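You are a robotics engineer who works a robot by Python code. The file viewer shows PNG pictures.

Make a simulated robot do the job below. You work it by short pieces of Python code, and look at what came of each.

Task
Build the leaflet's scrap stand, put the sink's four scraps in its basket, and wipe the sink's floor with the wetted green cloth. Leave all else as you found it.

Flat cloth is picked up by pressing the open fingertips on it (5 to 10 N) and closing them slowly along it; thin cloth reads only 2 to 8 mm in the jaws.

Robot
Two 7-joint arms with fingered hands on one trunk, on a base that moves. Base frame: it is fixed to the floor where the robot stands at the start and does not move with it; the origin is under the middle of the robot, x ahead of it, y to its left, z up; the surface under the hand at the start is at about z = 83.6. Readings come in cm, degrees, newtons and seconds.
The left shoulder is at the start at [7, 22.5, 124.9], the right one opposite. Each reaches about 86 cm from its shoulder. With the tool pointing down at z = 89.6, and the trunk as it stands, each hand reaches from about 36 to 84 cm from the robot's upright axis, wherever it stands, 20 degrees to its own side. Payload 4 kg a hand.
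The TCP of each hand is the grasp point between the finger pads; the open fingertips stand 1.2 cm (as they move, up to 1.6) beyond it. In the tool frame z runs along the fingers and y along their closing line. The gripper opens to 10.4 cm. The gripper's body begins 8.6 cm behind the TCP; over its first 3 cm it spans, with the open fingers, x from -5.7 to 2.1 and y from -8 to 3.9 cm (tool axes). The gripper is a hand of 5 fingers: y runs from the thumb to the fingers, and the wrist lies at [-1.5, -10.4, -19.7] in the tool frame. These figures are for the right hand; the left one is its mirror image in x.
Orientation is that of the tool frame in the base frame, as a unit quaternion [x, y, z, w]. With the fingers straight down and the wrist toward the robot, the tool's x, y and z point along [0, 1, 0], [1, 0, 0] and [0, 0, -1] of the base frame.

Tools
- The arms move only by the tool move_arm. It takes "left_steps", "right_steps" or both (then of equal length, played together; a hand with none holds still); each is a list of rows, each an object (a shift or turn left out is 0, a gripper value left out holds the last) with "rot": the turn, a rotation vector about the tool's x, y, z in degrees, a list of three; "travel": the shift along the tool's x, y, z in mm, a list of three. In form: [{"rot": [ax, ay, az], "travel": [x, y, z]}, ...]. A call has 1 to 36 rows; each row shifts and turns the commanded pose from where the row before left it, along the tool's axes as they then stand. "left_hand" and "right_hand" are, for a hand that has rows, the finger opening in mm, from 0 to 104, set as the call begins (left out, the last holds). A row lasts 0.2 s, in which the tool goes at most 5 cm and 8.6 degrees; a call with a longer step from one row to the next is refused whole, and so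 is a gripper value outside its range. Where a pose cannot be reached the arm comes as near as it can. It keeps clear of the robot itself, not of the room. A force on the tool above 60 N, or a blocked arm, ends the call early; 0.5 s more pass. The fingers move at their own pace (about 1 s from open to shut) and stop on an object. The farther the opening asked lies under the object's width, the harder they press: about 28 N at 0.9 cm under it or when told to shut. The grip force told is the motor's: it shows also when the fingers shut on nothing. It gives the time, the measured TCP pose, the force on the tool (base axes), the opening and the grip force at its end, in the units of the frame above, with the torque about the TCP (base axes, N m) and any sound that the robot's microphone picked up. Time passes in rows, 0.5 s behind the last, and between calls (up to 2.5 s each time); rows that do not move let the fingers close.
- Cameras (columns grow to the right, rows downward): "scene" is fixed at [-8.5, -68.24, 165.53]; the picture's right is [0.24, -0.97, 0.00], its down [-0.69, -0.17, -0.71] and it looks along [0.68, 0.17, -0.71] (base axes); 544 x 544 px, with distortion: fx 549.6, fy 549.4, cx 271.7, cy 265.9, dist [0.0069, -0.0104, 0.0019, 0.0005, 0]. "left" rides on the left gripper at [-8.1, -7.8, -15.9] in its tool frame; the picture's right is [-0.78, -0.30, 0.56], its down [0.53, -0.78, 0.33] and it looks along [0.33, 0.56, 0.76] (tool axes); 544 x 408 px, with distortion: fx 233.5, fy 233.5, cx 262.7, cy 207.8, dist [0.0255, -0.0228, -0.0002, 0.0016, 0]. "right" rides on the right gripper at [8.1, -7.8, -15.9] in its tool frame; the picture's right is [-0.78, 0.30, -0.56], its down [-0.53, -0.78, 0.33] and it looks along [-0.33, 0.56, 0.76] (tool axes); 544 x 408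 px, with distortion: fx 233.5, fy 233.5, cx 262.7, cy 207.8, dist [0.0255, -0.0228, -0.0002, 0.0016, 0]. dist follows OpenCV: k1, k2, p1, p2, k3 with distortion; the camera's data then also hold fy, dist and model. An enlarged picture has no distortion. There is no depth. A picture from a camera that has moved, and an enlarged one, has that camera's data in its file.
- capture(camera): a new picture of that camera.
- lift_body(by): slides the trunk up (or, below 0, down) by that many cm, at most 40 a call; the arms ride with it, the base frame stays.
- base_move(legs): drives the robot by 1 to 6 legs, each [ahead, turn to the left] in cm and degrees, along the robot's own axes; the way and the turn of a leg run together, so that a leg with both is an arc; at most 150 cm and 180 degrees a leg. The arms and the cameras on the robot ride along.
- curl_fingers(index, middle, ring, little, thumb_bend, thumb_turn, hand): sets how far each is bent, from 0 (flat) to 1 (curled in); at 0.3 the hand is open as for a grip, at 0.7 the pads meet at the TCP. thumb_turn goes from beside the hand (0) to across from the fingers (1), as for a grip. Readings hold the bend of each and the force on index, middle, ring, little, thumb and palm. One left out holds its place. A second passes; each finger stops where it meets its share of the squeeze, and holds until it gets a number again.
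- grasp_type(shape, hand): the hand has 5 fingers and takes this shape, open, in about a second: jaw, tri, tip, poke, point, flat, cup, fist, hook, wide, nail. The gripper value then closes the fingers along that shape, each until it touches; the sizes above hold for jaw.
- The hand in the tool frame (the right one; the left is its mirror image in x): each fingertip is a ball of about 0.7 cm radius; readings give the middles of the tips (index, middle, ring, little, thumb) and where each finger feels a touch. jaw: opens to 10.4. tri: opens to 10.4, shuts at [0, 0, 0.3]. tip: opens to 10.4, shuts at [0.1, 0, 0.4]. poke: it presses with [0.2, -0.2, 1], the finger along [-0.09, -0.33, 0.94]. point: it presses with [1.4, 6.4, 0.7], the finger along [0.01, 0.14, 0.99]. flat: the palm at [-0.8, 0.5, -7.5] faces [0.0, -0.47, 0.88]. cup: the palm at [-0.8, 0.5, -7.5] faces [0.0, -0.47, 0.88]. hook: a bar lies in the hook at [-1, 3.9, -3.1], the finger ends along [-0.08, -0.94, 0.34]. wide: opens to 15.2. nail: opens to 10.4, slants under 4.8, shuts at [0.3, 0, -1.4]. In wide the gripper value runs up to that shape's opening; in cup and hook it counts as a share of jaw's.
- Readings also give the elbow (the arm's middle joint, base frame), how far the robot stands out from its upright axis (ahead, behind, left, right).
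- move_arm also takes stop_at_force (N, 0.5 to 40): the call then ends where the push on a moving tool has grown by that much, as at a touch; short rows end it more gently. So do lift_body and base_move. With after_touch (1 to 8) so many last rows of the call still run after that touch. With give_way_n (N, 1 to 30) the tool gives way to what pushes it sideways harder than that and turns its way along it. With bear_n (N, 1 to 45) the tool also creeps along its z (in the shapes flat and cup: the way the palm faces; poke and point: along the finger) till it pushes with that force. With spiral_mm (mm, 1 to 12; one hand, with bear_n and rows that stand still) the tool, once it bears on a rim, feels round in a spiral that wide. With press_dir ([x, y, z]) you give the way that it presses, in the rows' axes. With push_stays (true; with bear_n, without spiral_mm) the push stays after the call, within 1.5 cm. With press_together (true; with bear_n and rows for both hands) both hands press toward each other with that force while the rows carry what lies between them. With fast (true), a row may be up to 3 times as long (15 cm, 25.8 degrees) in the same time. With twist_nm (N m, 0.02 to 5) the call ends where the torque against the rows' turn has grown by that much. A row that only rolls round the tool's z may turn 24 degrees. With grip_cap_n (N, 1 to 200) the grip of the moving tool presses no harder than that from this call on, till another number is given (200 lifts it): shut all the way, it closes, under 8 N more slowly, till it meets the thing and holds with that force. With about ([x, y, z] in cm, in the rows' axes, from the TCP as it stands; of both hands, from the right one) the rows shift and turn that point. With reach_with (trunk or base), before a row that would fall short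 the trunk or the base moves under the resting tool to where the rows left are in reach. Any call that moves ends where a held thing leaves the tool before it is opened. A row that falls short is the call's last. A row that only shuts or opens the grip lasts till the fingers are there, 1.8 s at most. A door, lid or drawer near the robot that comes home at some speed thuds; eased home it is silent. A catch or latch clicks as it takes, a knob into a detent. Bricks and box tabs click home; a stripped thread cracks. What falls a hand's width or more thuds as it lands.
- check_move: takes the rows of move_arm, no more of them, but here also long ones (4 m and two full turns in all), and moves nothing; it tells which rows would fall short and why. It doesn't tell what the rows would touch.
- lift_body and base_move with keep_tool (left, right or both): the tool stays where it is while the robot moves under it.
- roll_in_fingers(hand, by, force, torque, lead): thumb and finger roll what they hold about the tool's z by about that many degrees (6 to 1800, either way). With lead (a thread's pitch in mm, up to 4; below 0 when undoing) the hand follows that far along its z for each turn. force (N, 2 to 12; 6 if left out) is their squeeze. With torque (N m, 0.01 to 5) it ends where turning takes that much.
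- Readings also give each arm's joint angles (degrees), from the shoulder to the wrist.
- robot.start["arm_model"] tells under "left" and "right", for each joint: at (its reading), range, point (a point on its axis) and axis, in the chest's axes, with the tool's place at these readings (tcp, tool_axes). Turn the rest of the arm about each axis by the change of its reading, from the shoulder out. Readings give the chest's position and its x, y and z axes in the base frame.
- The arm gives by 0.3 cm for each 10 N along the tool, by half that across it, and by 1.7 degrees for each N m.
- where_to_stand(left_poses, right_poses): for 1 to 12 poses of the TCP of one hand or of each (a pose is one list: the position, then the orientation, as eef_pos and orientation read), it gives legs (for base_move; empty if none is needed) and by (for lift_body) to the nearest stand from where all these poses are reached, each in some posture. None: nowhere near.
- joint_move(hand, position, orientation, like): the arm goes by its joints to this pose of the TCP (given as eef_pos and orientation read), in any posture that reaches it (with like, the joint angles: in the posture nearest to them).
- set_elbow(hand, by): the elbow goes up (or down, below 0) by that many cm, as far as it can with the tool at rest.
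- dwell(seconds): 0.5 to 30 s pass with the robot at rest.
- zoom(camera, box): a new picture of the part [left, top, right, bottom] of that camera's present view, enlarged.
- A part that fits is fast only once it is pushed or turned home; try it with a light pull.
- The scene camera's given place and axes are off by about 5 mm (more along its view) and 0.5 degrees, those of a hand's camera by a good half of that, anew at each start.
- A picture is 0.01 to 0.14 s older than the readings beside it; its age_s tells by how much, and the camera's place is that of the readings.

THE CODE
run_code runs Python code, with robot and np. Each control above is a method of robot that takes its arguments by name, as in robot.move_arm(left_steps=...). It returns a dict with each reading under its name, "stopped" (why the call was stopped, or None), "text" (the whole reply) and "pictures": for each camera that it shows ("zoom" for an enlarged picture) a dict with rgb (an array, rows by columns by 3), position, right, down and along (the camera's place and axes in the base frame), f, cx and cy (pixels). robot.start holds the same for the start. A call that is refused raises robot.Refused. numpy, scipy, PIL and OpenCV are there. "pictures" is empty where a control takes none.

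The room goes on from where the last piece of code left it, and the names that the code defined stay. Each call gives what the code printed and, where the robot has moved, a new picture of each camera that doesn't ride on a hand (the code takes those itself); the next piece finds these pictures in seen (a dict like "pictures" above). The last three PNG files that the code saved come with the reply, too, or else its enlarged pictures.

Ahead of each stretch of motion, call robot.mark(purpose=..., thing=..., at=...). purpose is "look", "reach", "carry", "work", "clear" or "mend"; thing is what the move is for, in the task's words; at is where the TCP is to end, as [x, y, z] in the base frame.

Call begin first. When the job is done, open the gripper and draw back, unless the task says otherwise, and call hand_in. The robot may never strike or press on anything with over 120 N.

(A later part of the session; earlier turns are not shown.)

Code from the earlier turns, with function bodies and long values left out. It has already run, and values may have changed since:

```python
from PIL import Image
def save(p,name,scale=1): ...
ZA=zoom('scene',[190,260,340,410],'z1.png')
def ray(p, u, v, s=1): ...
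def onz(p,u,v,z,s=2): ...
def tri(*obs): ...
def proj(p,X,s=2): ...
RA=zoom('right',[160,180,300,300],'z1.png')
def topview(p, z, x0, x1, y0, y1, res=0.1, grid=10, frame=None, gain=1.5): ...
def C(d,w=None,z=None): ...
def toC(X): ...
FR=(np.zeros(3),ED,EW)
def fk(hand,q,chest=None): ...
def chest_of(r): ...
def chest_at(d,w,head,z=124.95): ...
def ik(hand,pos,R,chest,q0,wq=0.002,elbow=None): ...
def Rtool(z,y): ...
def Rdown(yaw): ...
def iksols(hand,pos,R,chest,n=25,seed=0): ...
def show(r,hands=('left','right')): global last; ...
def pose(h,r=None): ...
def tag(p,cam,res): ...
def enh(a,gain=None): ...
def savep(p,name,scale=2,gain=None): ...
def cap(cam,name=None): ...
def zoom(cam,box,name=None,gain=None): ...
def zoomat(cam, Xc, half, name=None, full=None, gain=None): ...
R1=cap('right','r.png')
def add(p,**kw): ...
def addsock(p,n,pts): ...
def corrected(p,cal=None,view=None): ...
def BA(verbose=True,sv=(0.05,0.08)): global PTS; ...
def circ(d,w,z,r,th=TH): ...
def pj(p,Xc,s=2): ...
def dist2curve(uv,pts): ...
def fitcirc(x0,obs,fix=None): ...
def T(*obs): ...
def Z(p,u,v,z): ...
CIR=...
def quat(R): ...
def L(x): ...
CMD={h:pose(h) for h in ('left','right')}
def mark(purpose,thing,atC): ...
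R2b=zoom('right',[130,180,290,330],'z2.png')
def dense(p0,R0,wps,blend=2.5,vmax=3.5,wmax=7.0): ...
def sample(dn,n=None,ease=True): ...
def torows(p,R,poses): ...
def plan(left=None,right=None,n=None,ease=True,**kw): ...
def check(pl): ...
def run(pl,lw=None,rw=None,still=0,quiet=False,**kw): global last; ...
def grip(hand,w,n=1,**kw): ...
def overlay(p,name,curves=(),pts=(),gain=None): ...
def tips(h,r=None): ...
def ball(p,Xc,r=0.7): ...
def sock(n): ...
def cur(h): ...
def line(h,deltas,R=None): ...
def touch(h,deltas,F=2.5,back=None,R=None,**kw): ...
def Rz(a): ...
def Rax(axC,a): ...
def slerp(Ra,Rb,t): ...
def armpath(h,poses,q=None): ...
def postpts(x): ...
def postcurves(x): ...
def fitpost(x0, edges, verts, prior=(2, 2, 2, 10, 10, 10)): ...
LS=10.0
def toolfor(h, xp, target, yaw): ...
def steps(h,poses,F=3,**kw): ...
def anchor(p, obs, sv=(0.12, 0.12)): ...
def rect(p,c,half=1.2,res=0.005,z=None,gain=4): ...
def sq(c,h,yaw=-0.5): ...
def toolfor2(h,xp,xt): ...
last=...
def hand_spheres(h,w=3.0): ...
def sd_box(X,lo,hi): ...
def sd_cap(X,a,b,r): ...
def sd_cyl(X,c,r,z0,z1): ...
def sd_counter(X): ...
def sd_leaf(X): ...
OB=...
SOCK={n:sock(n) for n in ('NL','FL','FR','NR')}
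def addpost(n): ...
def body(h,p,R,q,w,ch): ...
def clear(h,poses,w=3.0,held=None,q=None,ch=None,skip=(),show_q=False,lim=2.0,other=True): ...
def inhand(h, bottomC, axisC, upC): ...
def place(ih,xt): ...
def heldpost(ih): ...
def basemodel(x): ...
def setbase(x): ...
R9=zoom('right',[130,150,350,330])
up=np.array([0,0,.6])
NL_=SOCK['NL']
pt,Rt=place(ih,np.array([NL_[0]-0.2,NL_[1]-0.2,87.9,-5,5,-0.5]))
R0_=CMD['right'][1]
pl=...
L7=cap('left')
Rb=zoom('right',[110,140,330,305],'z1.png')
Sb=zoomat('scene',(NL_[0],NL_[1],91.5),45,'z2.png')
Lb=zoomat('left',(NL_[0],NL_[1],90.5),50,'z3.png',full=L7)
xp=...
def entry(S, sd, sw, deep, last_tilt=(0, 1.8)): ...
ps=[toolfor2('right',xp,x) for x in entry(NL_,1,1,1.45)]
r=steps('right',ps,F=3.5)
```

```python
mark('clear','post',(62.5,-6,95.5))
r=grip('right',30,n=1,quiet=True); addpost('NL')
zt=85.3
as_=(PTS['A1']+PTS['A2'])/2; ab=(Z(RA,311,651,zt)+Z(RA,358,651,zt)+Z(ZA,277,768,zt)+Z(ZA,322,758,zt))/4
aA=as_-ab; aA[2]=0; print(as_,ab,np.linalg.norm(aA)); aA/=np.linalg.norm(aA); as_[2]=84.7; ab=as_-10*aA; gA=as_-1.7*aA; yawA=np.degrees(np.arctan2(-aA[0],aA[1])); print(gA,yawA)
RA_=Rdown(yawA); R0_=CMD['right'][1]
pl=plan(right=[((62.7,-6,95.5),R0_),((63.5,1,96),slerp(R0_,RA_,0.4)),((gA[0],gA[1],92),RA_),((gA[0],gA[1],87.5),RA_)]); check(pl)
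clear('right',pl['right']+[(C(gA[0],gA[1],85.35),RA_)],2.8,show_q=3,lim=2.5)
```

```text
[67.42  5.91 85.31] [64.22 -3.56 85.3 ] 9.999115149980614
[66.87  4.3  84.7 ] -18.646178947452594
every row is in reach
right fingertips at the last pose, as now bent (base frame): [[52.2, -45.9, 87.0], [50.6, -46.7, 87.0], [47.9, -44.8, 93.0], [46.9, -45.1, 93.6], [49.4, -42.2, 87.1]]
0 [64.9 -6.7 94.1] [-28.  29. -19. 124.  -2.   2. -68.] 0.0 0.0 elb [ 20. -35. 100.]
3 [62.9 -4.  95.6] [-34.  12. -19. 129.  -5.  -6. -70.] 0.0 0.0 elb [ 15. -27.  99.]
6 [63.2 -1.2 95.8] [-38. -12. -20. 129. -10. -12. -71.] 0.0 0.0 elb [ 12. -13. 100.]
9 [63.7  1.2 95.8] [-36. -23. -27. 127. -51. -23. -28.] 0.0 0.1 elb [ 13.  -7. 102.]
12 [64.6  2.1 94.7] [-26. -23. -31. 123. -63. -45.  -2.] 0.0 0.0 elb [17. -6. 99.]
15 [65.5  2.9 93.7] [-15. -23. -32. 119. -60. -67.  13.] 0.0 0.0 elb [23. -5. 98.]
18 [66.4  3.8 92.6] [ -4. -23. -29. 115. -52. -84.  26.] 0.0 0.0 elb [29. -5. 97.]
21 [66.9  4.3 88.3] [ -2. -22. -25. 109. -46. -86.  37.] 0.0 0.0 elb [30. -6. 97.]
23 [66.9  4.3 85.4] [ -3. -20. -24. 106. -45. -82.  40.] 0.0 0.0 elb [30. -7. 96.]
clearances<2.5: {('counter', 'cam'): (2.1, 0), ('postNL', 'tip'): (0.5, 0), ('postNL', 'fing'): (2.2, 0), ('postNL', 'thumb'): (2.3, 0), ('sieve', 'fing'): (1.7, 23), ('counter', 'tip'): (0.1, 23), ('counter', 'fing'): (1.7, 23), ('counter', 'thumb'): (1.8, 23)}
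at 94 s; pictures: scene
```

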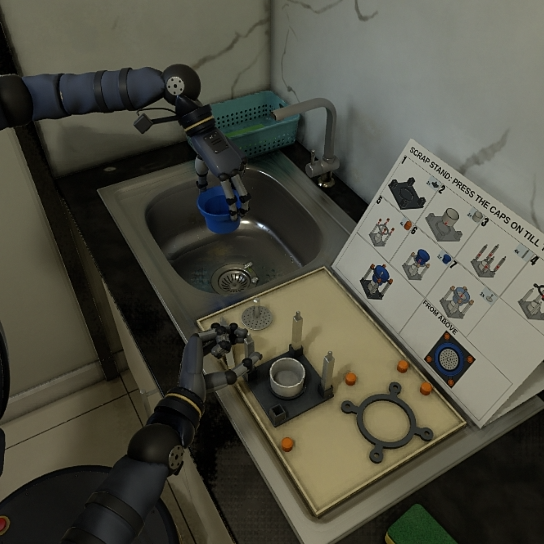

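```python
Rm1=Rax((0,1,0),35)@R0_; Rm2=Rz(-45)@Rax((0,1,0),80)@R0_
pl=plan(right=[((62.7,-5.5,95.5),Rax((0,1,0),8)@R0_),((64,1,96),Rz(-12)@Rax((0,1,0),45)@R0_),((66,4,94),Rz(-60)@Rax((0,1,0),82)@R0_),((gA[0],gA[1],91),RA_),((gA[0],gA[1],87.5),RA_)]); check(pl)
clear('right',pl['right']+[(C(gA[0],gA[1],85.35),RA_)],2.8,show_q=3,lim=2.5)
q1,ep,er=ik('right',C(gA[0],gA[1],92),RA_,chest_of(last),[35,15,-60,108,0,-105,85],elbow=103); print(q1,ep,er,toC(fk('right',q1,chest_of(last))[2][3]))
```

```text
every row is in reach
right fingertips at the last pose, as now bent (base frame): [[52.2, -45.9, 87.0], [50.6, -46.7, 87.0], [47.9, -44.7, 93.0], [46.8, -45.1, 93.6], [49.4, -42.2, 87.1]]
0 [64.9 -6.5 94.1] [-28.  30. -19. 125.  -1.  -1. -68.] 0.0 0.0 elb [ 21. -36. 101.]
3 [63.2 -3.1 95.7] [-23.  23. -23. 138.   3. -35. -63.] 0.0 0.0 elb [ 22. -32.  98.]
6 [63.9  0.4 95.9] [-10.   9. -26. 138.   4. -68. -56.] 0.0 0.0 elb [ 27. -23.  94.]
9 [64.6  1.8 95.4] [ -6.  -4. -24. 134.  -3. -79. -45.] 0.0 0.0 elb [ 29. -16.  94.]
12 [65.3  2.9 94.7] [ -4. -15. -21. 129. -12. -84. -34.] 0.0 0.0 elb [ 29. -10.  95.]
15 [65.9  3.9 94.1] [ -1. -23. -17. 124. -18. -89. -21.] 0.0 0.0 elb [31. -5. 97.]
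18 [66.4  4.1 92.8] [ -2. -23. -21. 120. -31. -86.   2.] 0.0 0.0 elb [30. -5. 97.]
21 [66.7  4.3 91.4] [ -1. -23. -25. 114. -44. -88.  26.] 0.0 0.0 elb [30. -5. 97.]
24 [66.9  4.3 87.5] [ -2. -21. -25. 108. -46. -85.  38.] 0.0 0.0 elb [30. -6. 97.]
25 [66.9  4.3 85.4] [ -3. -20. -24. 106. -45. -82.  40.] 0.0 0.0 elb [29. -6. 96.]
clearances<2.5: {('postNL', 'tip'): (0.4, 0), ('postNL', 'fing'): (2.3, 0), ('postNL', 'thumb'): (2.1, 0), ('sieve', 'fing'): (1.7, 25), ('counter', 'tip'): (0.1, 25), ('counter', 'fing'): (1.7, 25), ('counter', 'thumb'): (1.8, 25)}
[  40.28   15.91  -67.93  112.62    6.27 -113.76   89.41] 0.00014258442701738 0.00026583962757992474 [ 52.86 -23.33 102.9 ]
at 94 s; pictures: scene
```

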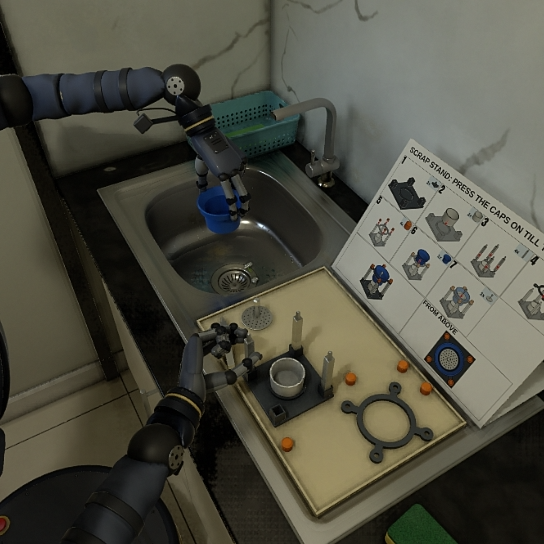

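```python
mark('reach','post',(gA[0],gA[1],85.4))
pl=plan(right=[((62.6,-6.8,95),Rax((0,1,0),6)@R0_),((63.8,1,96),Rz(-12)@Rax((0,1,0),45)@R0_),((66,4,93.5),Rz(-60)@Rax((0,1,0),82)@R0_),((gA[0],gA[1],90.5),RA_),((gA[0],gA[1],87.5),RA_)])
r=run(pl,rw=26)
R10=zoom('right',[150,170,370,340]); tp=tips('right'); nA=np.array([aA[1],-aA[0],0])
overlay(R10,'z1.png',[ball(R10,tp[i]) for i in (0,1,4)]+[np.array([ab+up+.6*nA,as_+up+.6*nA,as_+up-.6*nA,ab+up-.6*nA])],[gA+up])
```

```text
t 99.8 stopped None base [16.75, -13.59, -38.7] chest [17.14, -12.89, 126.99]
right C [66.9   4.39 87.33] y [ 0.95 -0.33 -0.  ] z [-0. -0. -1.] F [-0.49 -0.07 -1.  ] T [-0.01  0.04  0.  ] w 2.45 g 0.1 ff [0.1, 0.0, 0.1, 0.0, 0.1, 0.0]
   q [12.0, -0.3, -42.8, 107.3, -26.8, -100.7, 59.9] elbow [ 38.85 -16.22  95.15]
   >> left_touch: [[-0.85, 4.44, -0.29], [0.81, 4.44, 0.27], -, -, [-0.07, -4.69, -0.25]]
   >> right joints allow a turn about the tool's z of: [20.0, -270.0]
   err [ 0.03  0.09 -0.17] [-0.1   0.06 -0.34] rows 25
at 100 s; pictures: scene, z1.png
```

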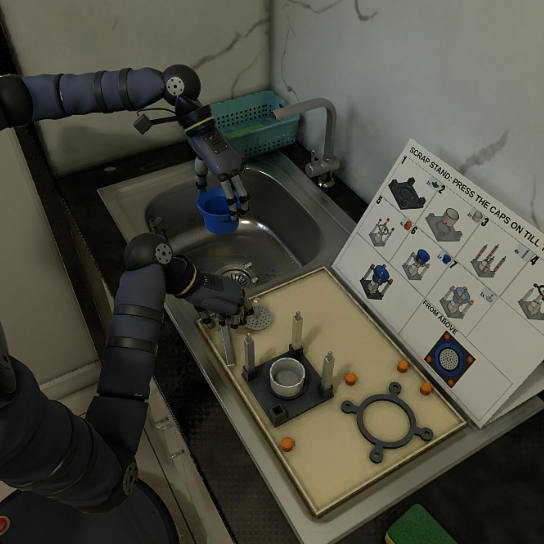

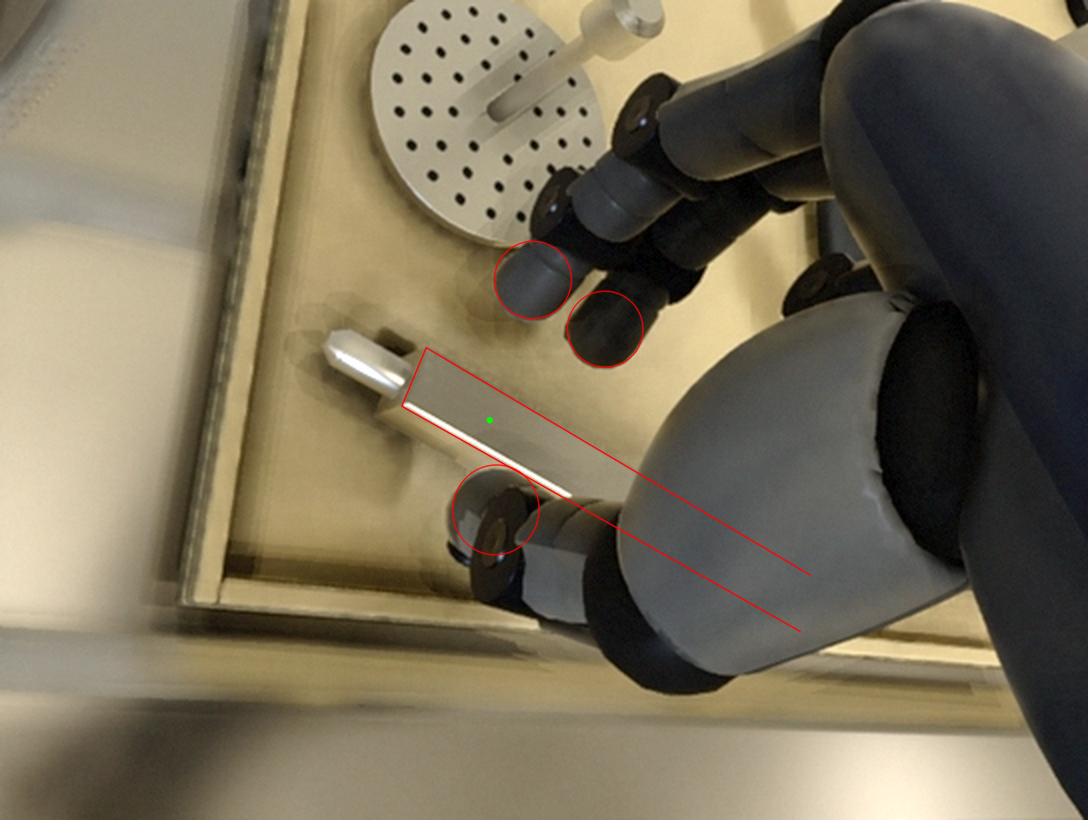

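```python
r=touch('right',[(0,0,-1.0),(0,0,-0.6),(0,0,-0.3),(0,0,-0.15),(0,0,-0.08)],F=2)
r=grip('right',0,n=6,grip_cap_n=8); print(r['right_fingertips'])
ih=inhand('right',ab,aA,nA)   # post's local +d axis is the side that now faces away
NR_=SOCK['NR']
pt,Rt=place(ih,np.array([NR_[0]+0.2,NR_[1]-0.2,87.75,-6,-5,-0.5])); print(ih[0],pt,toC(Rt[:,1]),toC(Rt[:,2]))
R0_=CMD['right'][1]
pl=plan(right=[((66,4.5,89),R0_),((59.5,1,95),slerp(R0_,Rt,0.3)),((58.5,-10,97.5),slerp(R0_,Rt,0.85)),((62.5,-15.5,97.8),Rt),(pt+[0,0,1.2],Rt),(pt,Rt)]); check(pl)
clear('right',pl['right'],0.7,held=heldpost(ih),show_q=3,lim=3)
```

```text
t 101.7 stopped stopped in row 5 (right hand): the force on the tool changed by as much as was asked; the commanded pose now lies on the row's line, as far along as the tool got base [16.75, -13.59, -38.7] chest [17.15, -12.91, 126.99]
right C [67.05  4.44 85.4 ] y [ 0.95 -0.32 -0.  ] z [-0. -0. -1.] F [ 0.21 -0.21  1.  ] T [-0.02 -0.01  0.02] w 2.62 g 0.1 ff [0.0, 0.0, 0.1, 0.0, 0.2, 0.1]
   q [11.5, 0.7, -43.3, 104.8, -26.2, -97.7, 62.0] elbow [ 38.66 -17.06  95.39]
   >> left_touch: [[-0.74, 4.43, -0.31], [0.85, 4.37, 0.28], -, -, [0.13, -4.64, -0.21]]
   >> right joints allow a turn about the tool's z of: [20.0, -270.0]
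   >> stopped in row 5 (right hand): the force on the tool changed by as much as was asked; the commanded pose now lies on the row's line, as far along as the tool got
   cmd [66.87  4.3  85.4 ]
t 104.2 stopped None base [16.75, -13.59, -38.7] chest [17.15, -12.91, 126.99]
right C [66.84  4.36 85.31] y [ 0.95 -0.32 -0.  ] z [-0. -0. -1.] F [-0.   -0.57  0.4 ] T [-0.02 -0.02  0.04] w 0.44 g 7.9 ff [3.8, 4.7, 0.1, 0.1, 8.5, 0.1]
   q [11.4, 0.7, -43.4, 105.0, -26.3, -97.8, 62.0] elbow [ 38.36 -16.84  95.02]
   >> left_touch: [[-0.81, 4.35, -0.24], [0.87, 4.34, 0.32], -, -, [0.07, -4.72, -0.22]]
   >> right_touch: [[0.87, 0.31, 0.43], [-0.88, 0.53, 0.55], -, -, [0.02, -0.73, 0.33]]
   >> right joints allow a turn about the tool's z of: [20.0, -270.0]
   err [-0.04  0.05 -0.09] [-0.1   0.06 -0.23] rows 6
[[0.84, 0.93, 0.38], [-0.92, 0.98, 0.43], [-2.56, -0.49, -6.45], [-3.73, -0.55, -6.99], [0.02, -1.31, 0.29]]
[-8.3 -0.   0.7] [ 65.57 -16.07  96.05] [ 1.   -0.    0.09] [ 0.01  0.99 -0.1 ]
every row is in reach
right fingertips at the last pose, as now bent (base frame): [[35.9, -57.9, 97.1], [36.1, -58.1, 95.3], [30.0, -62.1, 94.4], [29.5, -62.6, 93.2], [34.3, -56.5, 96.0]]
0 [66.6  4.4 86.4] [ 12.   1. -43. 107. -26. -99.  61.] 0.0 0.0 elb [ 39. -17.  95.]
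3 [62.3  2.5 92.4] [  3.   7. -39. 129. -18. -98.  60.] 0.0 0.0 elb [ 34. -21.  94.]
6 [59.3 -1.1 95.5] [-12.  19. -24. 144.   3. -77.  63.] 0.0 0.0 elb [ 27. -29.  96.]
9 [58.9 -5.8 96.5] [-30.  37.  -5. 140.  34. -39.  60.] 0.0 0.0 elb [ 22. -39. 103.]
12 [ 59.2 -10.9  97.5] [-33.  71. -16. 125.  48.  15.  72.] 0.0 0.1 elb [ 30. -50. 117.]
15 [ 65.3 -16.   96.6] [-10.  71. -35. 104.  27.  36. 105.] 0.0 0.0 elb [ 34. -49. 115.]
16 [ 65.6 -16.1  96. ] [ -9.  70. -36. 102.  26.  37. 106.] 0.0 0.0 elb [ 34. -49. 114.]
clearances<3: {('counter', 'tip'): (1.2, 0), ('counter', 'fing'): (2.8, 0), ('counter', 'thumb'): (2.9, 0), ('counter', 'held'): (0.9, 0), ('sieve', 'fing'): (2.4, 0), ('sockets', 'held'): (0.4, 16), ('postNL', 'held'): (2.7, 0), ('cup', 'held'): (2.8, 16), ('lid', 'wrist'): (1.2, 16)}
at 104 s; pictures: scene
```

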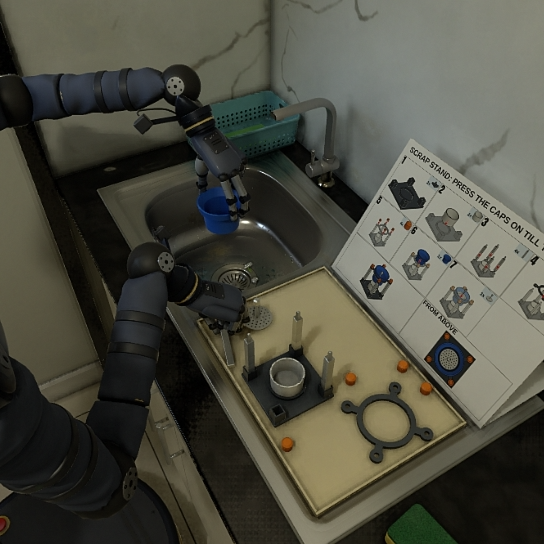

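```python
print('lid',Z(R1,363,703,84.3),Z(R1,380,684,85),Z(R1,382,702,88),Z(R1,282,712,84),Z(R1,443,680,84))
OB['lid']=lambda X:np.minimum(sd_cyl(X,[60,-44.5],8,83,86),sd_cyl(X,[60,-44.5],1.6,83,90))
mark('carry','post',(66.1,-16.8,93.3))
pl=plan(right=[((66,4.5,89),R0_),((60.3,1.5,94.5),slerp(R0_,Rt,0.33)),((58.8,-10,97.3),slerp(R0_,Rt,0.85)),((62.5,-15.5,97.8),Rt),(pt+[0,0,1.2],Rt),(pt,Rt)]); check(pl)
clear('right',pl['right'],0.7,held=heldpost(ih),lim=2)
r=run(pl,still=1); print(r['right_fingertips'])
L7=cap('left')
Rb=zoom('right',[190,190,380,332],'z1.png')
Sb=zoomat('scene',(NR_[0],NR_[1],91.5),45,'z2.png')
Lb=zoomat('left',(NR_[0],NR_[1],91.5),50,'z3.png',full=L7)
```

```text
lid [ 59.1  -43.91  84.3 ] [ 60.61 -44.14  85.  ] [ 59.59 -43.84  88.  ] [ 56.45 -39.16  84.  ] [ 63.07 -49.19  84.  ]
every row is in reach
right fingertips at the last pose, as now bent (base frame): [[36.0, -57.9, 97.1], [36.1, -58.2, 95.3], [30.0, -62.2, 94.4], [29.5, -62.6, 93.2], [34.3, -56.5, 96.0]]
clearances<2: {('counter', 'tip'): (1.2, 0), ('counter', 'held'): (0.9, 0), ('sockets', 'held'): (0.4, 16)}
t 108.0 stopped None base [16.75, -13.58, -38.7] chest [17.12, -12.91, 126.98]
right C [ 65.48 -16.07  96.11] y [ 1.   -0.01  0.09] z [ 0.02  0.99 -0.11] F [ 0.21 -0.07 -0.8 ] T [ 0.02 -0.01 -0.01] w 0.41 g 8.4 ff [4.3, 4.0, 0.0, 0.1, 8.5, 0.0]
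   q [-5.9, 71.1, -39.5, 103.1, 29.3, 36.5, 102.4] elbow [ 34.61 -49.14 115.11]
   >> left_touch: [[-0.88, 4.39, -0.32], [0.83, 4.34, 0.25], -, -, [0.07, -4.67, -0.26]]
   >> right_touch: [[0.92, 0.43, 0.47], [-0.86, 0.41, 0.36], -, -, [0.09, -0.78, 0.25]]
   >> right joints allow a turn about the tool's z of: [30.0, -350.0]
   err [-0.09  0.    0.06] [-0.6  -0.17 -0.22] rows 17
[[0.97, 0.96, 0.51], [-0.85, 0.82, 0.46], [-2.59, -0.45, -6.63], [-3.73, -0.54, -7.18], [0.06, -1.27, 0.25]]
at 108 s; pictures: scene, z1.png, z2.png, z3.png
```

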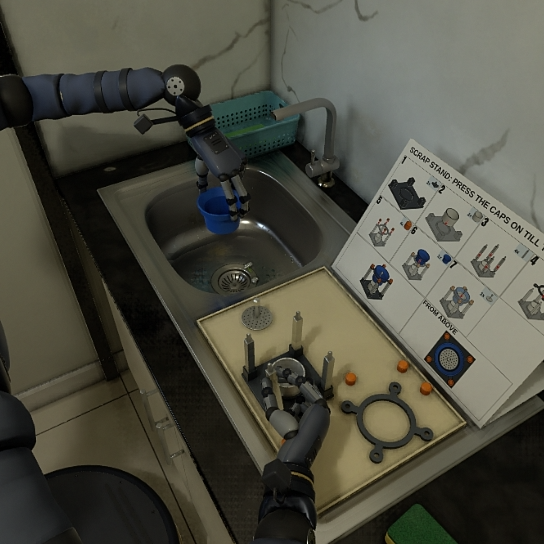

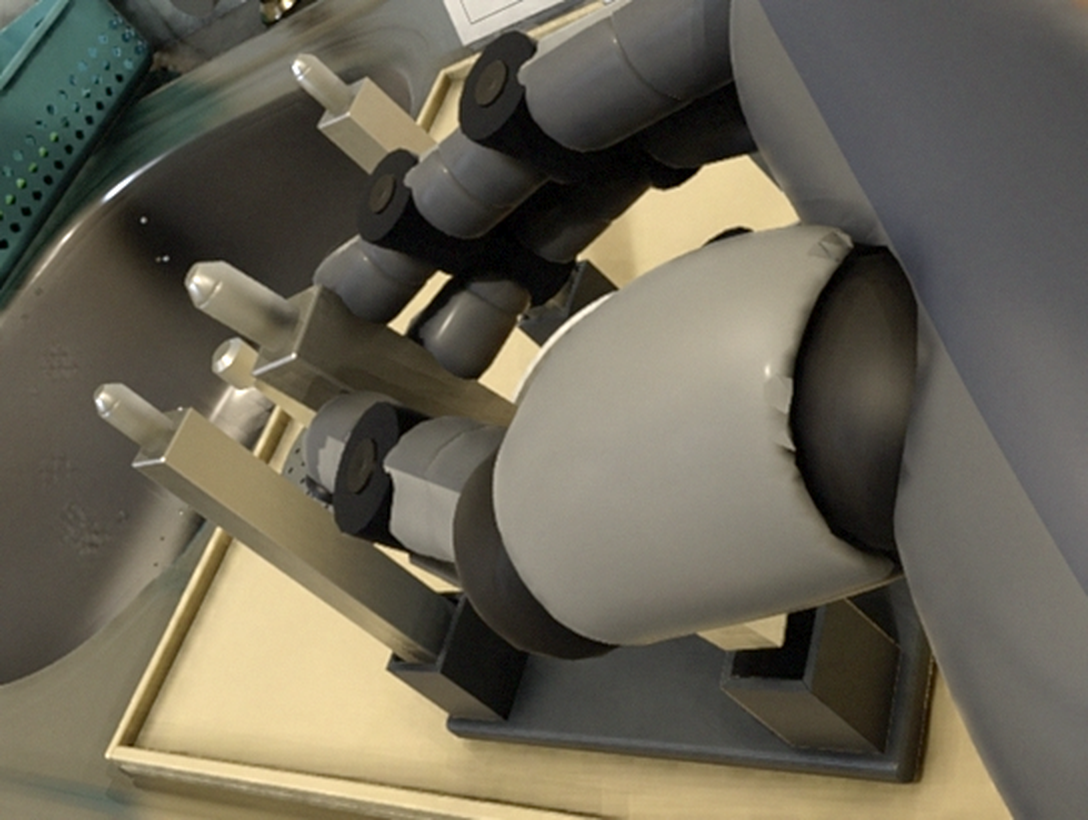

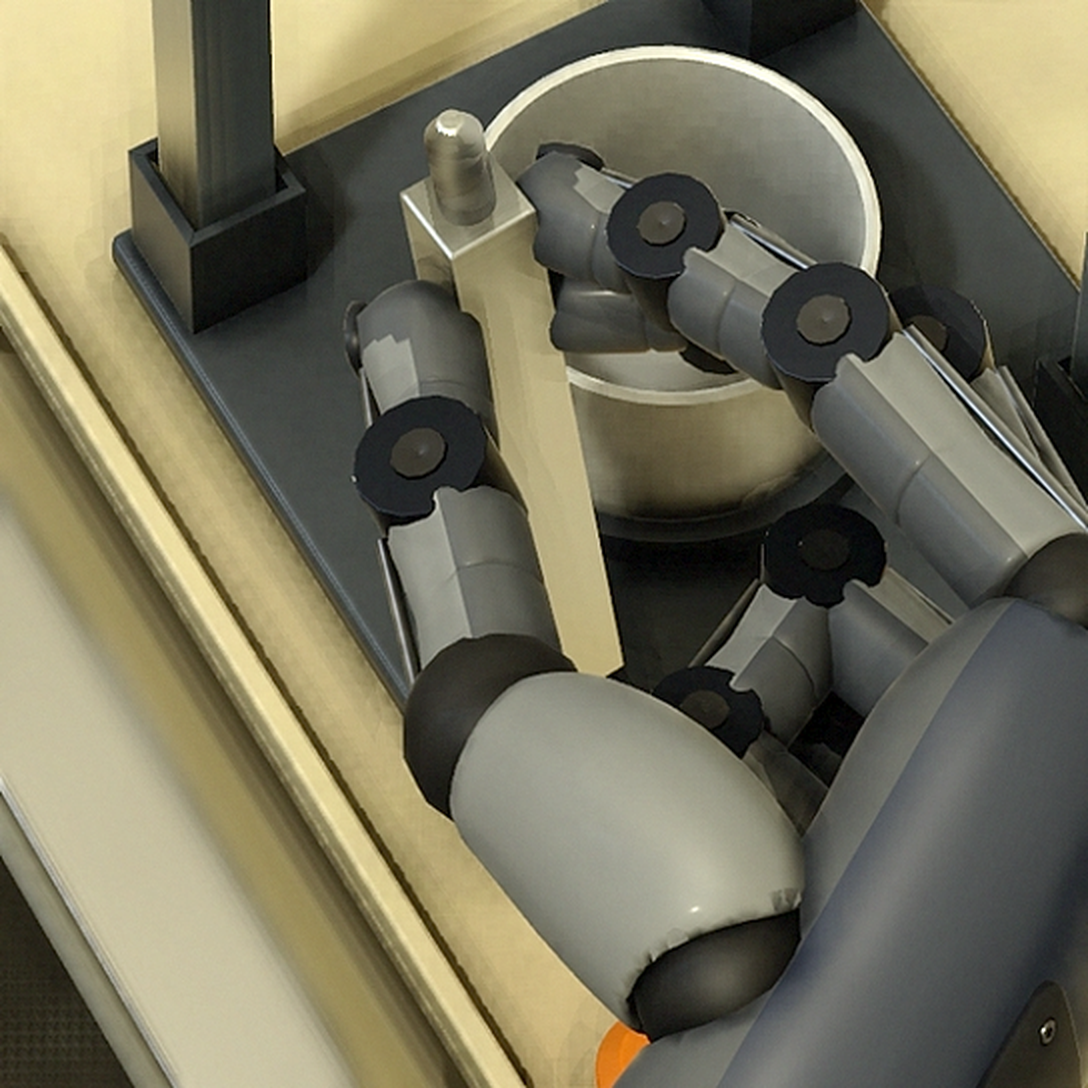

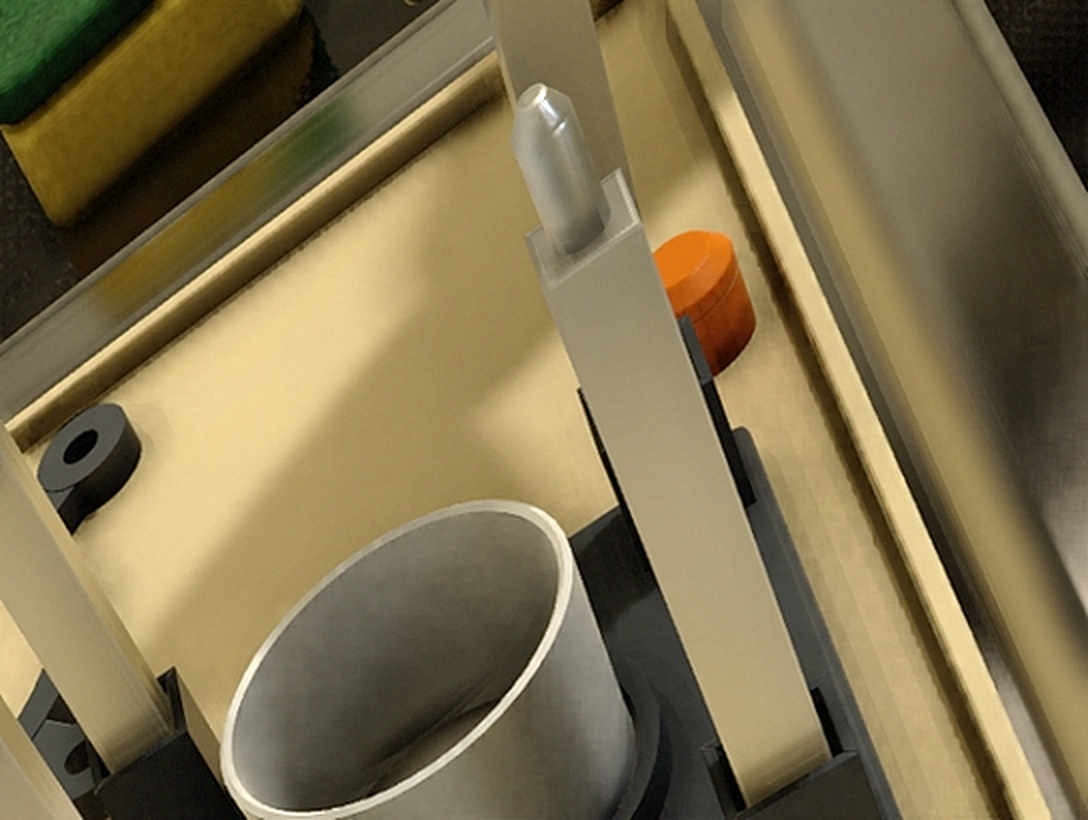

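```python
anchor(Rb,[('sNR1',(722,686)),('sNR4',(807,686)),('sNL1',(386,668)),('sNL4',(441,670)),('knob',(226,355))])
anchor(Lb,[('sNR4',(688,315)),('sNR3',(577,391)),('h4',(80,447)),('sFR4',(175,667)),('sNL4',(819,686)),('sNL1',(859,753))])
print(pj(Sb,[PTS['sNL1'],PTS['sNL4'],PTS['sNL3']]))
xp=fitpost([NR_[0]+.2,NR_[1]-.2,87.7,-6,-5,-0.5],
 [(Rb,(-1,1),[(698,634),(724,649)]),(Sb,(1,-1),[(566,365),(623,664)]),
  (Lb,(1,-1),[(483,0),(512,100)]),(Lb,(-1,1),[(590,0),(625,172)])],
 [(Sb,(-.6,.6,LS),(401,193)),(Sb,(-.6,-.6,LS),(450,257)),(Sb,(.6,-.6,LS),(537,211)),(Rb,(-.6,.6,LS),(253,372)),(Rb,(-.6,-.6,LS),(294,358)),(Rb,(.6,-.6,LS),(319,285)),(Rb,(-.6,.6,.2),(726,650)),(Rb,(-.6,-.6,.2),(782,645))])
print(xp[:3]-NR_)
b=zoomat('right',NR_,30); overlay(b,'z1.png',postcurves(xp)+[sq(NR_,.9),sq(NR_,.735)])
```

```text
anchor right108.0 [-0.06  0.03  0.13  0.07 -0.09 -0.14] [-2. -1.  2.  4.  1. -1. -1. -0. -1. -3.]
anchor left108.0 [-0.05  0.09  0.02  0.04  0.02  0.04] [-1.  2.  1.  1.  0. -1. -1.  2.  6. -9. -4.  5.]
[[130.82 151.13]
 [191.55 245.24]
 [304.86 190.89]]
post [ 66.1  -16.33  87.69  -6.69  -4.58  -0.19] sd [0.02 0.04 0.03 0.24 0.14 0.8 ] res [-1. -1.  2.  1.  2.  2.  4. -4. -0.  0. -0.  2. -2.  1. -1.  1. -2. -1.  2. -2.  1. -0. -0.  2.]
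[ 0.   -0.29  0.6 ]
at 108 s; pictures: z1.png
```

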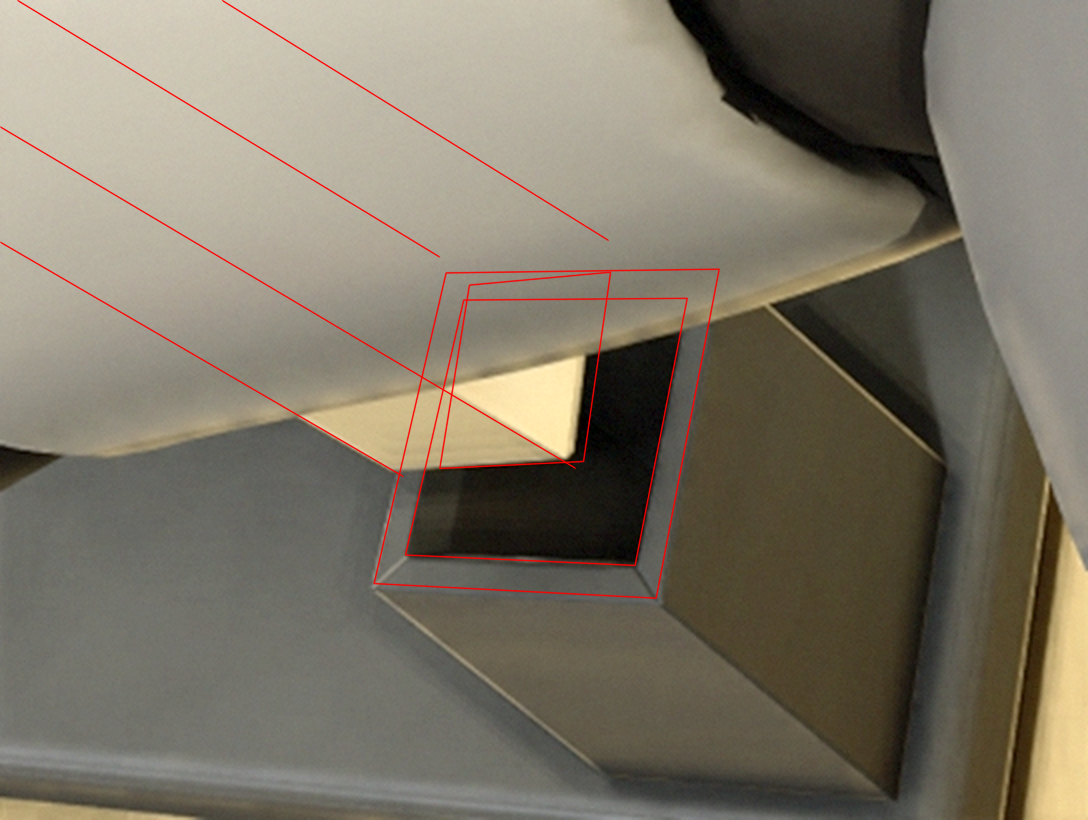

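```python
xp[1]+=0.05; xp[0]+=0.02
ps=[toolfor2('right',xp,x) for x in entry(NR_,-1,1,2.35,(-0.3,0))]
clear('right',ps[-1:],0.7,lim=2)
r=steps('right',ps,F=3.5); print(r['right_fingertips'])
b=zoom('right',[190,190,380,332],'z1.png')
```

```text
clearances<2: {('lid', 'wrist'): (0.7, 0)}
t 111.3 stopped None base [16.76, -13.59, -38.7] chest [17.13, -12.92, 126.97]
right C [ 66.28 -16.54  93.28] y [ 1.   -0.02  0.01] z [0.02 1.   0.  ] F [-0.07 -0.49  0.4 ] T [-0.02  0.05  0.  ] w 0.41 g 8.5 ff [4.5, 4.1, 0.1, 0.0, 8.6, 0.0]
   q [-1.8, 65.4, -44.4, 94.1, 26.1, 42.7, 110.6] elbow [ 34.87 -47.77 112.2 ]
   >> left_touch: [[-0.84, 4.44, -0.31], [0.82, 4.36, 0.3], -, -, [0.15, -4.73, -0.12]]
   >> right_touch: [[0.85, 0.47, 0.46], [-0.91, 0.4, 0.4], -, -, [0.06, -0.81, 0.31]]
   >> right joints allow a turn about the tool's z of: [40.0, -100.0]
   cmd [ 66.2  -16.76  93.08]
[[0.97, 0.96, 0.51], [-0.93, 0.9, 0.39], [-2.59, -0.45, -6.63], [-3.73, -0.54, -7.18], [0.06, -1.27, 0.25]]
at 111 s; pictures: scene, z1.png
```

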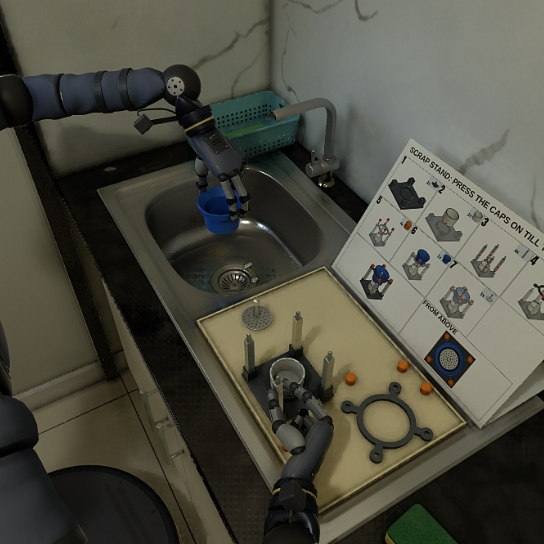

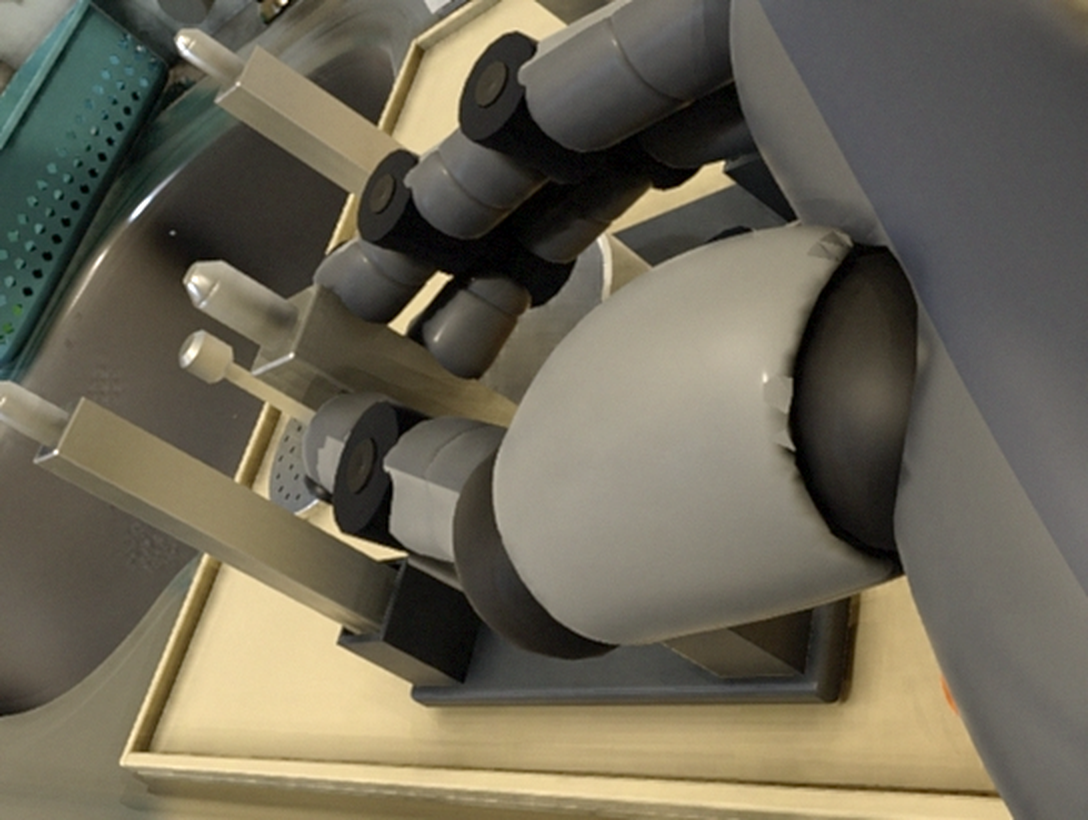

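```python
mark('clear','post',(66.2,-20.5,95.5))
r=grip('right',30,n=1,quiet=True); addpost('NR')
H=np.array([PTS['h%d'%i] for i in (1,2,3,4)]); RC_=H.mean(0); print(H,RC_,np.linalg.norm(H-RC_,axis=1))
yawR=np.mean([np.degrees(np.arctan2(*(h-RC_)[[1,0]]))-a0 for h,a0 in zip(H,(135,45,-45,-135))]); print(yawR)
for k in ('ringout','ringin'): print(k,*fitcirc(*CIR[k],{2:RC_[2]}))
a=topview(corrected(R9),RC_[2],74.5,80,-23,-17.5,0.008,0.5,FR,2.5); b=topview(corrected(R2b),RC_[2],74.5,80,-23,-17.5,0.008,0.5,FR,2.5)
Image.fromarray(np.hstack([a,b])).save('z1.png')
R0_=CMD['right'][1]; RR_=Rdown(yawR)
pl=plan(right=[((66.2,-20.5,95),R0_),((72,-25,98),slerp(R0_,RR_,0.4)),((RC_[0],RC_[1],95),RR_),((RC_[0],RC_[1],88),RR_)]); check(pl)
clear('right',pl['right']+[(C(RC_[0],RC_[1],85.2),RR_)],10.2,show_q=3,lim=2.5)
```

```text
[[ 77.18 -20.06  84.77]
 [ 86.31 -21.23  84.81]
 [ 85.11 -30.39  84.84]
 [ 76.01 -29.23  84.82]] [ 81.15 -25.23  84.81] [6.52 6.52 6.51 6.52]
-7.333898216099021
ringout [ 81.11 -25.29  84.81   4.8 ] 2.0090464671616077
ringin [ 81.1  -25.29  84.81   3.87] 4.615293964529416
right hand would fall short: row 9, 10, 11, 12, 13, 14, 15 (row 9: joint 7 at its end (1 is at the shoulder); short by 1.3 cm and 7.0 degrees; another posture of the arm reaches the last pose; with reach_with the robot looks for a place from which the rows are in reach)
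right fingertips at the last pose, as now bent (base frame): [[41.6, -76.4, 87.8], [40.2, -77.5, 87.8], [37.2, -76.2, 93.9], [36.2, -76.7, 94.5], [38.1, -73.4, 87.9]]
0 [ 66.2 -17.7  93.6] [ -2.  67. -44.  93.  26.  45. 112.] 0.0 0.0 elb [ 35. -48. 113.]
3 [ 68.5 -22.3  96.2] [ -1.  80. -42.  99.  26.  35. 114.] 0.0 0.0 elb [ 36. -50. 120.]
6 [ 71.8 -24.8  97.8] [ 10.  88. -44. 105.  -1.  17. 138.] 0.0 0.2 elb [ 36. -51. 125.]
9 [ 75.3 -25.1  96.9] [ 113.   79. -147.  104.  -38.    6.  172.] 0.9 5.4 elb [ 42. -50. 128.]
12 [ 78.8 -25.2  95.8] [ 110.   67. -147.   94.  -41.    7.  172.] 2.5 17.0 elb [ 48. -47. 130.]
15 [ 81.2 -25.2  91.5] [ 103.   57. -147.   85.  -42.    5.  172.] 3.2 22.9 elb [ 52. -43. 129.]
18 [ 81.2 -25.2  85.2] [  98.   48. -145.   95.   30.  -35.  108.] 0.0 0.0 elb [ 56. -40. 128.]
clearances<2.5: {('lid', 'wrist'): (1.1, 0), ('postFR', 'tip'): (1.9, 0), ('counter', 'tip'): (-0.0, 18), ('counter', 'fing'): (1.6, 18), ('counter', 'thumb'): (1.7, 18)}
at 113 s; pictures: scene, z1.png
```

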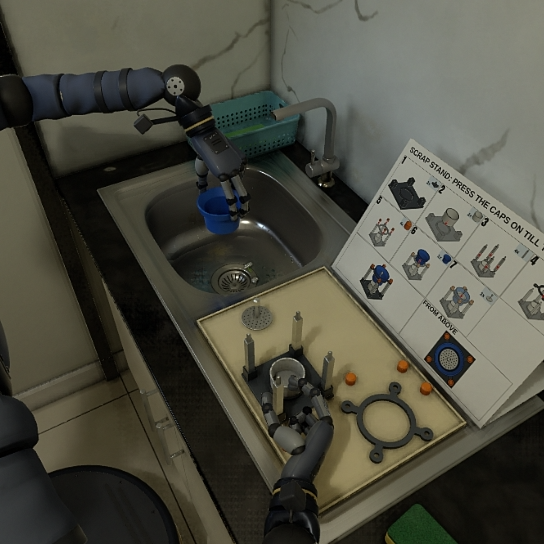

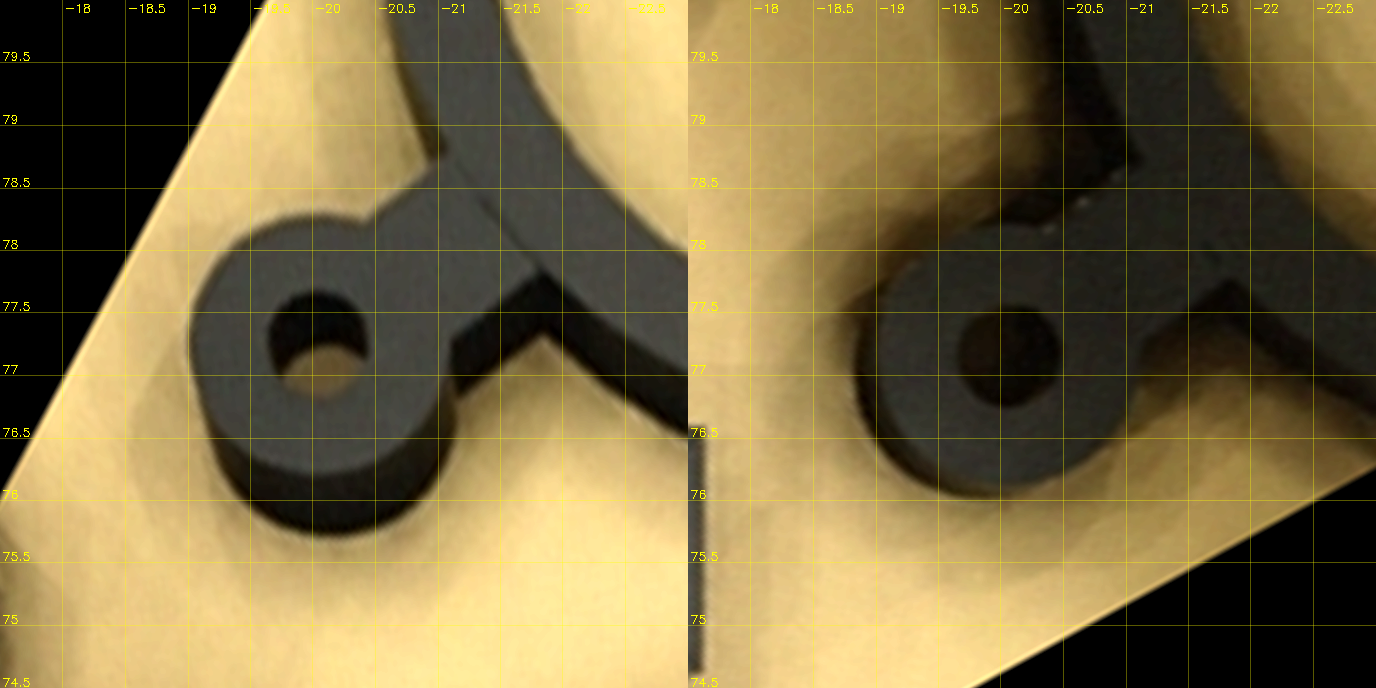

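```python
def jpath(h,q0,q1,w=3,n=14,held=None,lim=3,skip=()):
    ch=chest_of(last); worst={}
    for i,s in enumerate(np.linspace(0,1,n)):
        q=np.array(q0)+(np.array(q1)-np.array(q0))*s; t,R,pts,_=fk(h,q,ch); X,rad,nm,_=body(h,t,R,q,w,ch)
        if i%2==0: print(toC(t).round(1),end=' ')
        for k,f in OB.items():
            if k in skip: continue
            dv=f(X)-rad
            for j in np.where(dv<lim)[0]:
                if (k,nm[j]) not in worst or dv[j]<worst[(k,nm[j])][0]: worst[(k,nm[j])]=(round(float(dv[j]),1),i)
    print('\n',worst)
ch=chest_of(last)
pl=plan(right=[((66.2,-21,95),R0_),((66.5,-24,97),R0_)]); qa=clear('right',pl['right'],3,lim=2)
for tg in [(81.15,-25.25,96),(79,-26,98)]:
    q1,ep,er=ik('right',C(tg),RR_,ch,[25,40,-25,108,35,-80,40],elbow=106); print(qa.round(0),q1.round(0),ep,er); jpath('right',qa,q1,w=3)
```

```text
clearances<2: {('lid', 'wrist'): (0.6, 2), ('postNR', 'tip'): (0.7, 0)}
[ -4.  76. -43.  92.  29.  52. 116.] [ 24.  45. -19. 105.  29. -81.  37.] 5.7770588574306674e-05 7.081216565673983e-05
[ 66.5 -24.   97. ] [ 72.6 -22.2  94.5] [ 77.8 -21.7  93. ] [ 81.7 -22.   92.3] [ 83.8 -22.8  92.5] [ 84.  -23.9  93.3] [ 82.5 -24.9  94.9] 
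 {('lid', 'flange'): (2.5, 0), ('lid', 'wrist'): (1.1, 0)}
[ -4.  76. -43.  92.  29.  52. 116.] [ 21.  46. -14. 111.  31. -85.  37.] 0.00015867404039298638 0.00016759585082019664
[ 66.5 -24.   97. ] [ 72.6 -22.   94.9] [ 77.7 -21.3  93.8] [ 81.3 -21.6  93.6] [ 83.  -22.6  94. ] [ 82.8 -23.9  95.2] [ 80.7 -25.3  96.9] 
 {('lid', 'flange'): (2.5, 0), ('lid', 'wrist'): (1.1, 0), ('postFR', 'tip'): (2.8, 4)}
at 113 s; pictures: none, as the robot has not moved
```

```python
pl=plan(right=[((66.2,-20.5,95.3),R0_),((66.8,-27,100),R0_)])
r=run(pl)
q1,ep,er=ik('right',C(80,-26.5,98.5),RR_,chest_of(last),[25,40,-25,108,35,-80,40],elbow=105); jpath('right',last['right_joint angles'],q1,w=3,lim=5)
mark('reach','ring',(81.15,-25.25,85.2))
r=robot.joint_move(hand='right',position=L(C(80,-26.5,98.5)),orientation=quat(RR_),like=L(q1)); show(r,('right',))
CMD['right']=(C(80,-26.5,98.5),RR_)
R11=cap('right','r.png')
R11a=zoomat('right',(70.7,-11.5,93),110,'z1.png',full=R11)
S11=zoomat('scene',(70.7,-11.5,94),60,'z2.png')
```

```text
t 114.6 stopped None base [16.76, -13.59, -38.7] chest [17.13, -12.93, 126.97]
right C [ 66.78 -27.08 100.23] y [ 1.   -0.02  0.01] z [ 0.02  1.   -0.  ] F [ 0.71  0.28 -0.3 ] T [-0.   -0.01 -0.01] w 3.15 g 0.0 ff [0.1, 0.1, 0.1, 0.1, 0.0, 0.1]
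   q [-6.6, 82.7, -41.0, 92.6, 33.2, 55.8, 117.6] elbow [ 35.51 -50.97 121.44]
   >> left_touch: [[-0.81, 4.41, -0.33], [0.77, 4.4, 0.33], -, -, [0.12, -4.66, -0.24]]
   >> right joints allow a turn about the tool's z of: [40.0, -90.0]
   err [-0.02 -0.08  0.23] [-0.44 -0.18 -0.23] rows 6
[ 66.7 -26.9 100.1] [ 72.9 -24.7  97.3] [ 78.3 -23.8  95.7] [ 82.1 -23.8  95. ] [ 84.  -24.5  95.2] [ 83.9 -25.5  96.1] [ 81.8 -26.2  97.5] 
 {('lid', 'flange'): (4.0, 0), ('lid', 'wrist'): (4.1, 1)}
t 118.3 stopped None base [16.76, -13.59, -38.7] chest [17.15, -12.93, 126.98]
right C [ 79.92 -26.51  98.41] y [ 0.99 -0.13  0.  ] z [ 0.  0. -1.] F [0.64 0.35 0.1 ] T [-0.01 -0.01  0.  ] w 3.16 g 0.0 ff [0.0, 0.0, 0.0, 0.1, 0.0, 0.0]
   q [22.0, 42.4, -10.8, 108.9, 29.3, -86.5, 32.5] elbow [ 44.46 -39.45 104.88]
   >> left_touch: [[-0.72, 4.43, -0.28], [0.8, 4.44, 0.3], -, -, [0.1, -4.71, -0.21]]
at 118 s; pictures: scene, r.png, z1.png, z2.png
```

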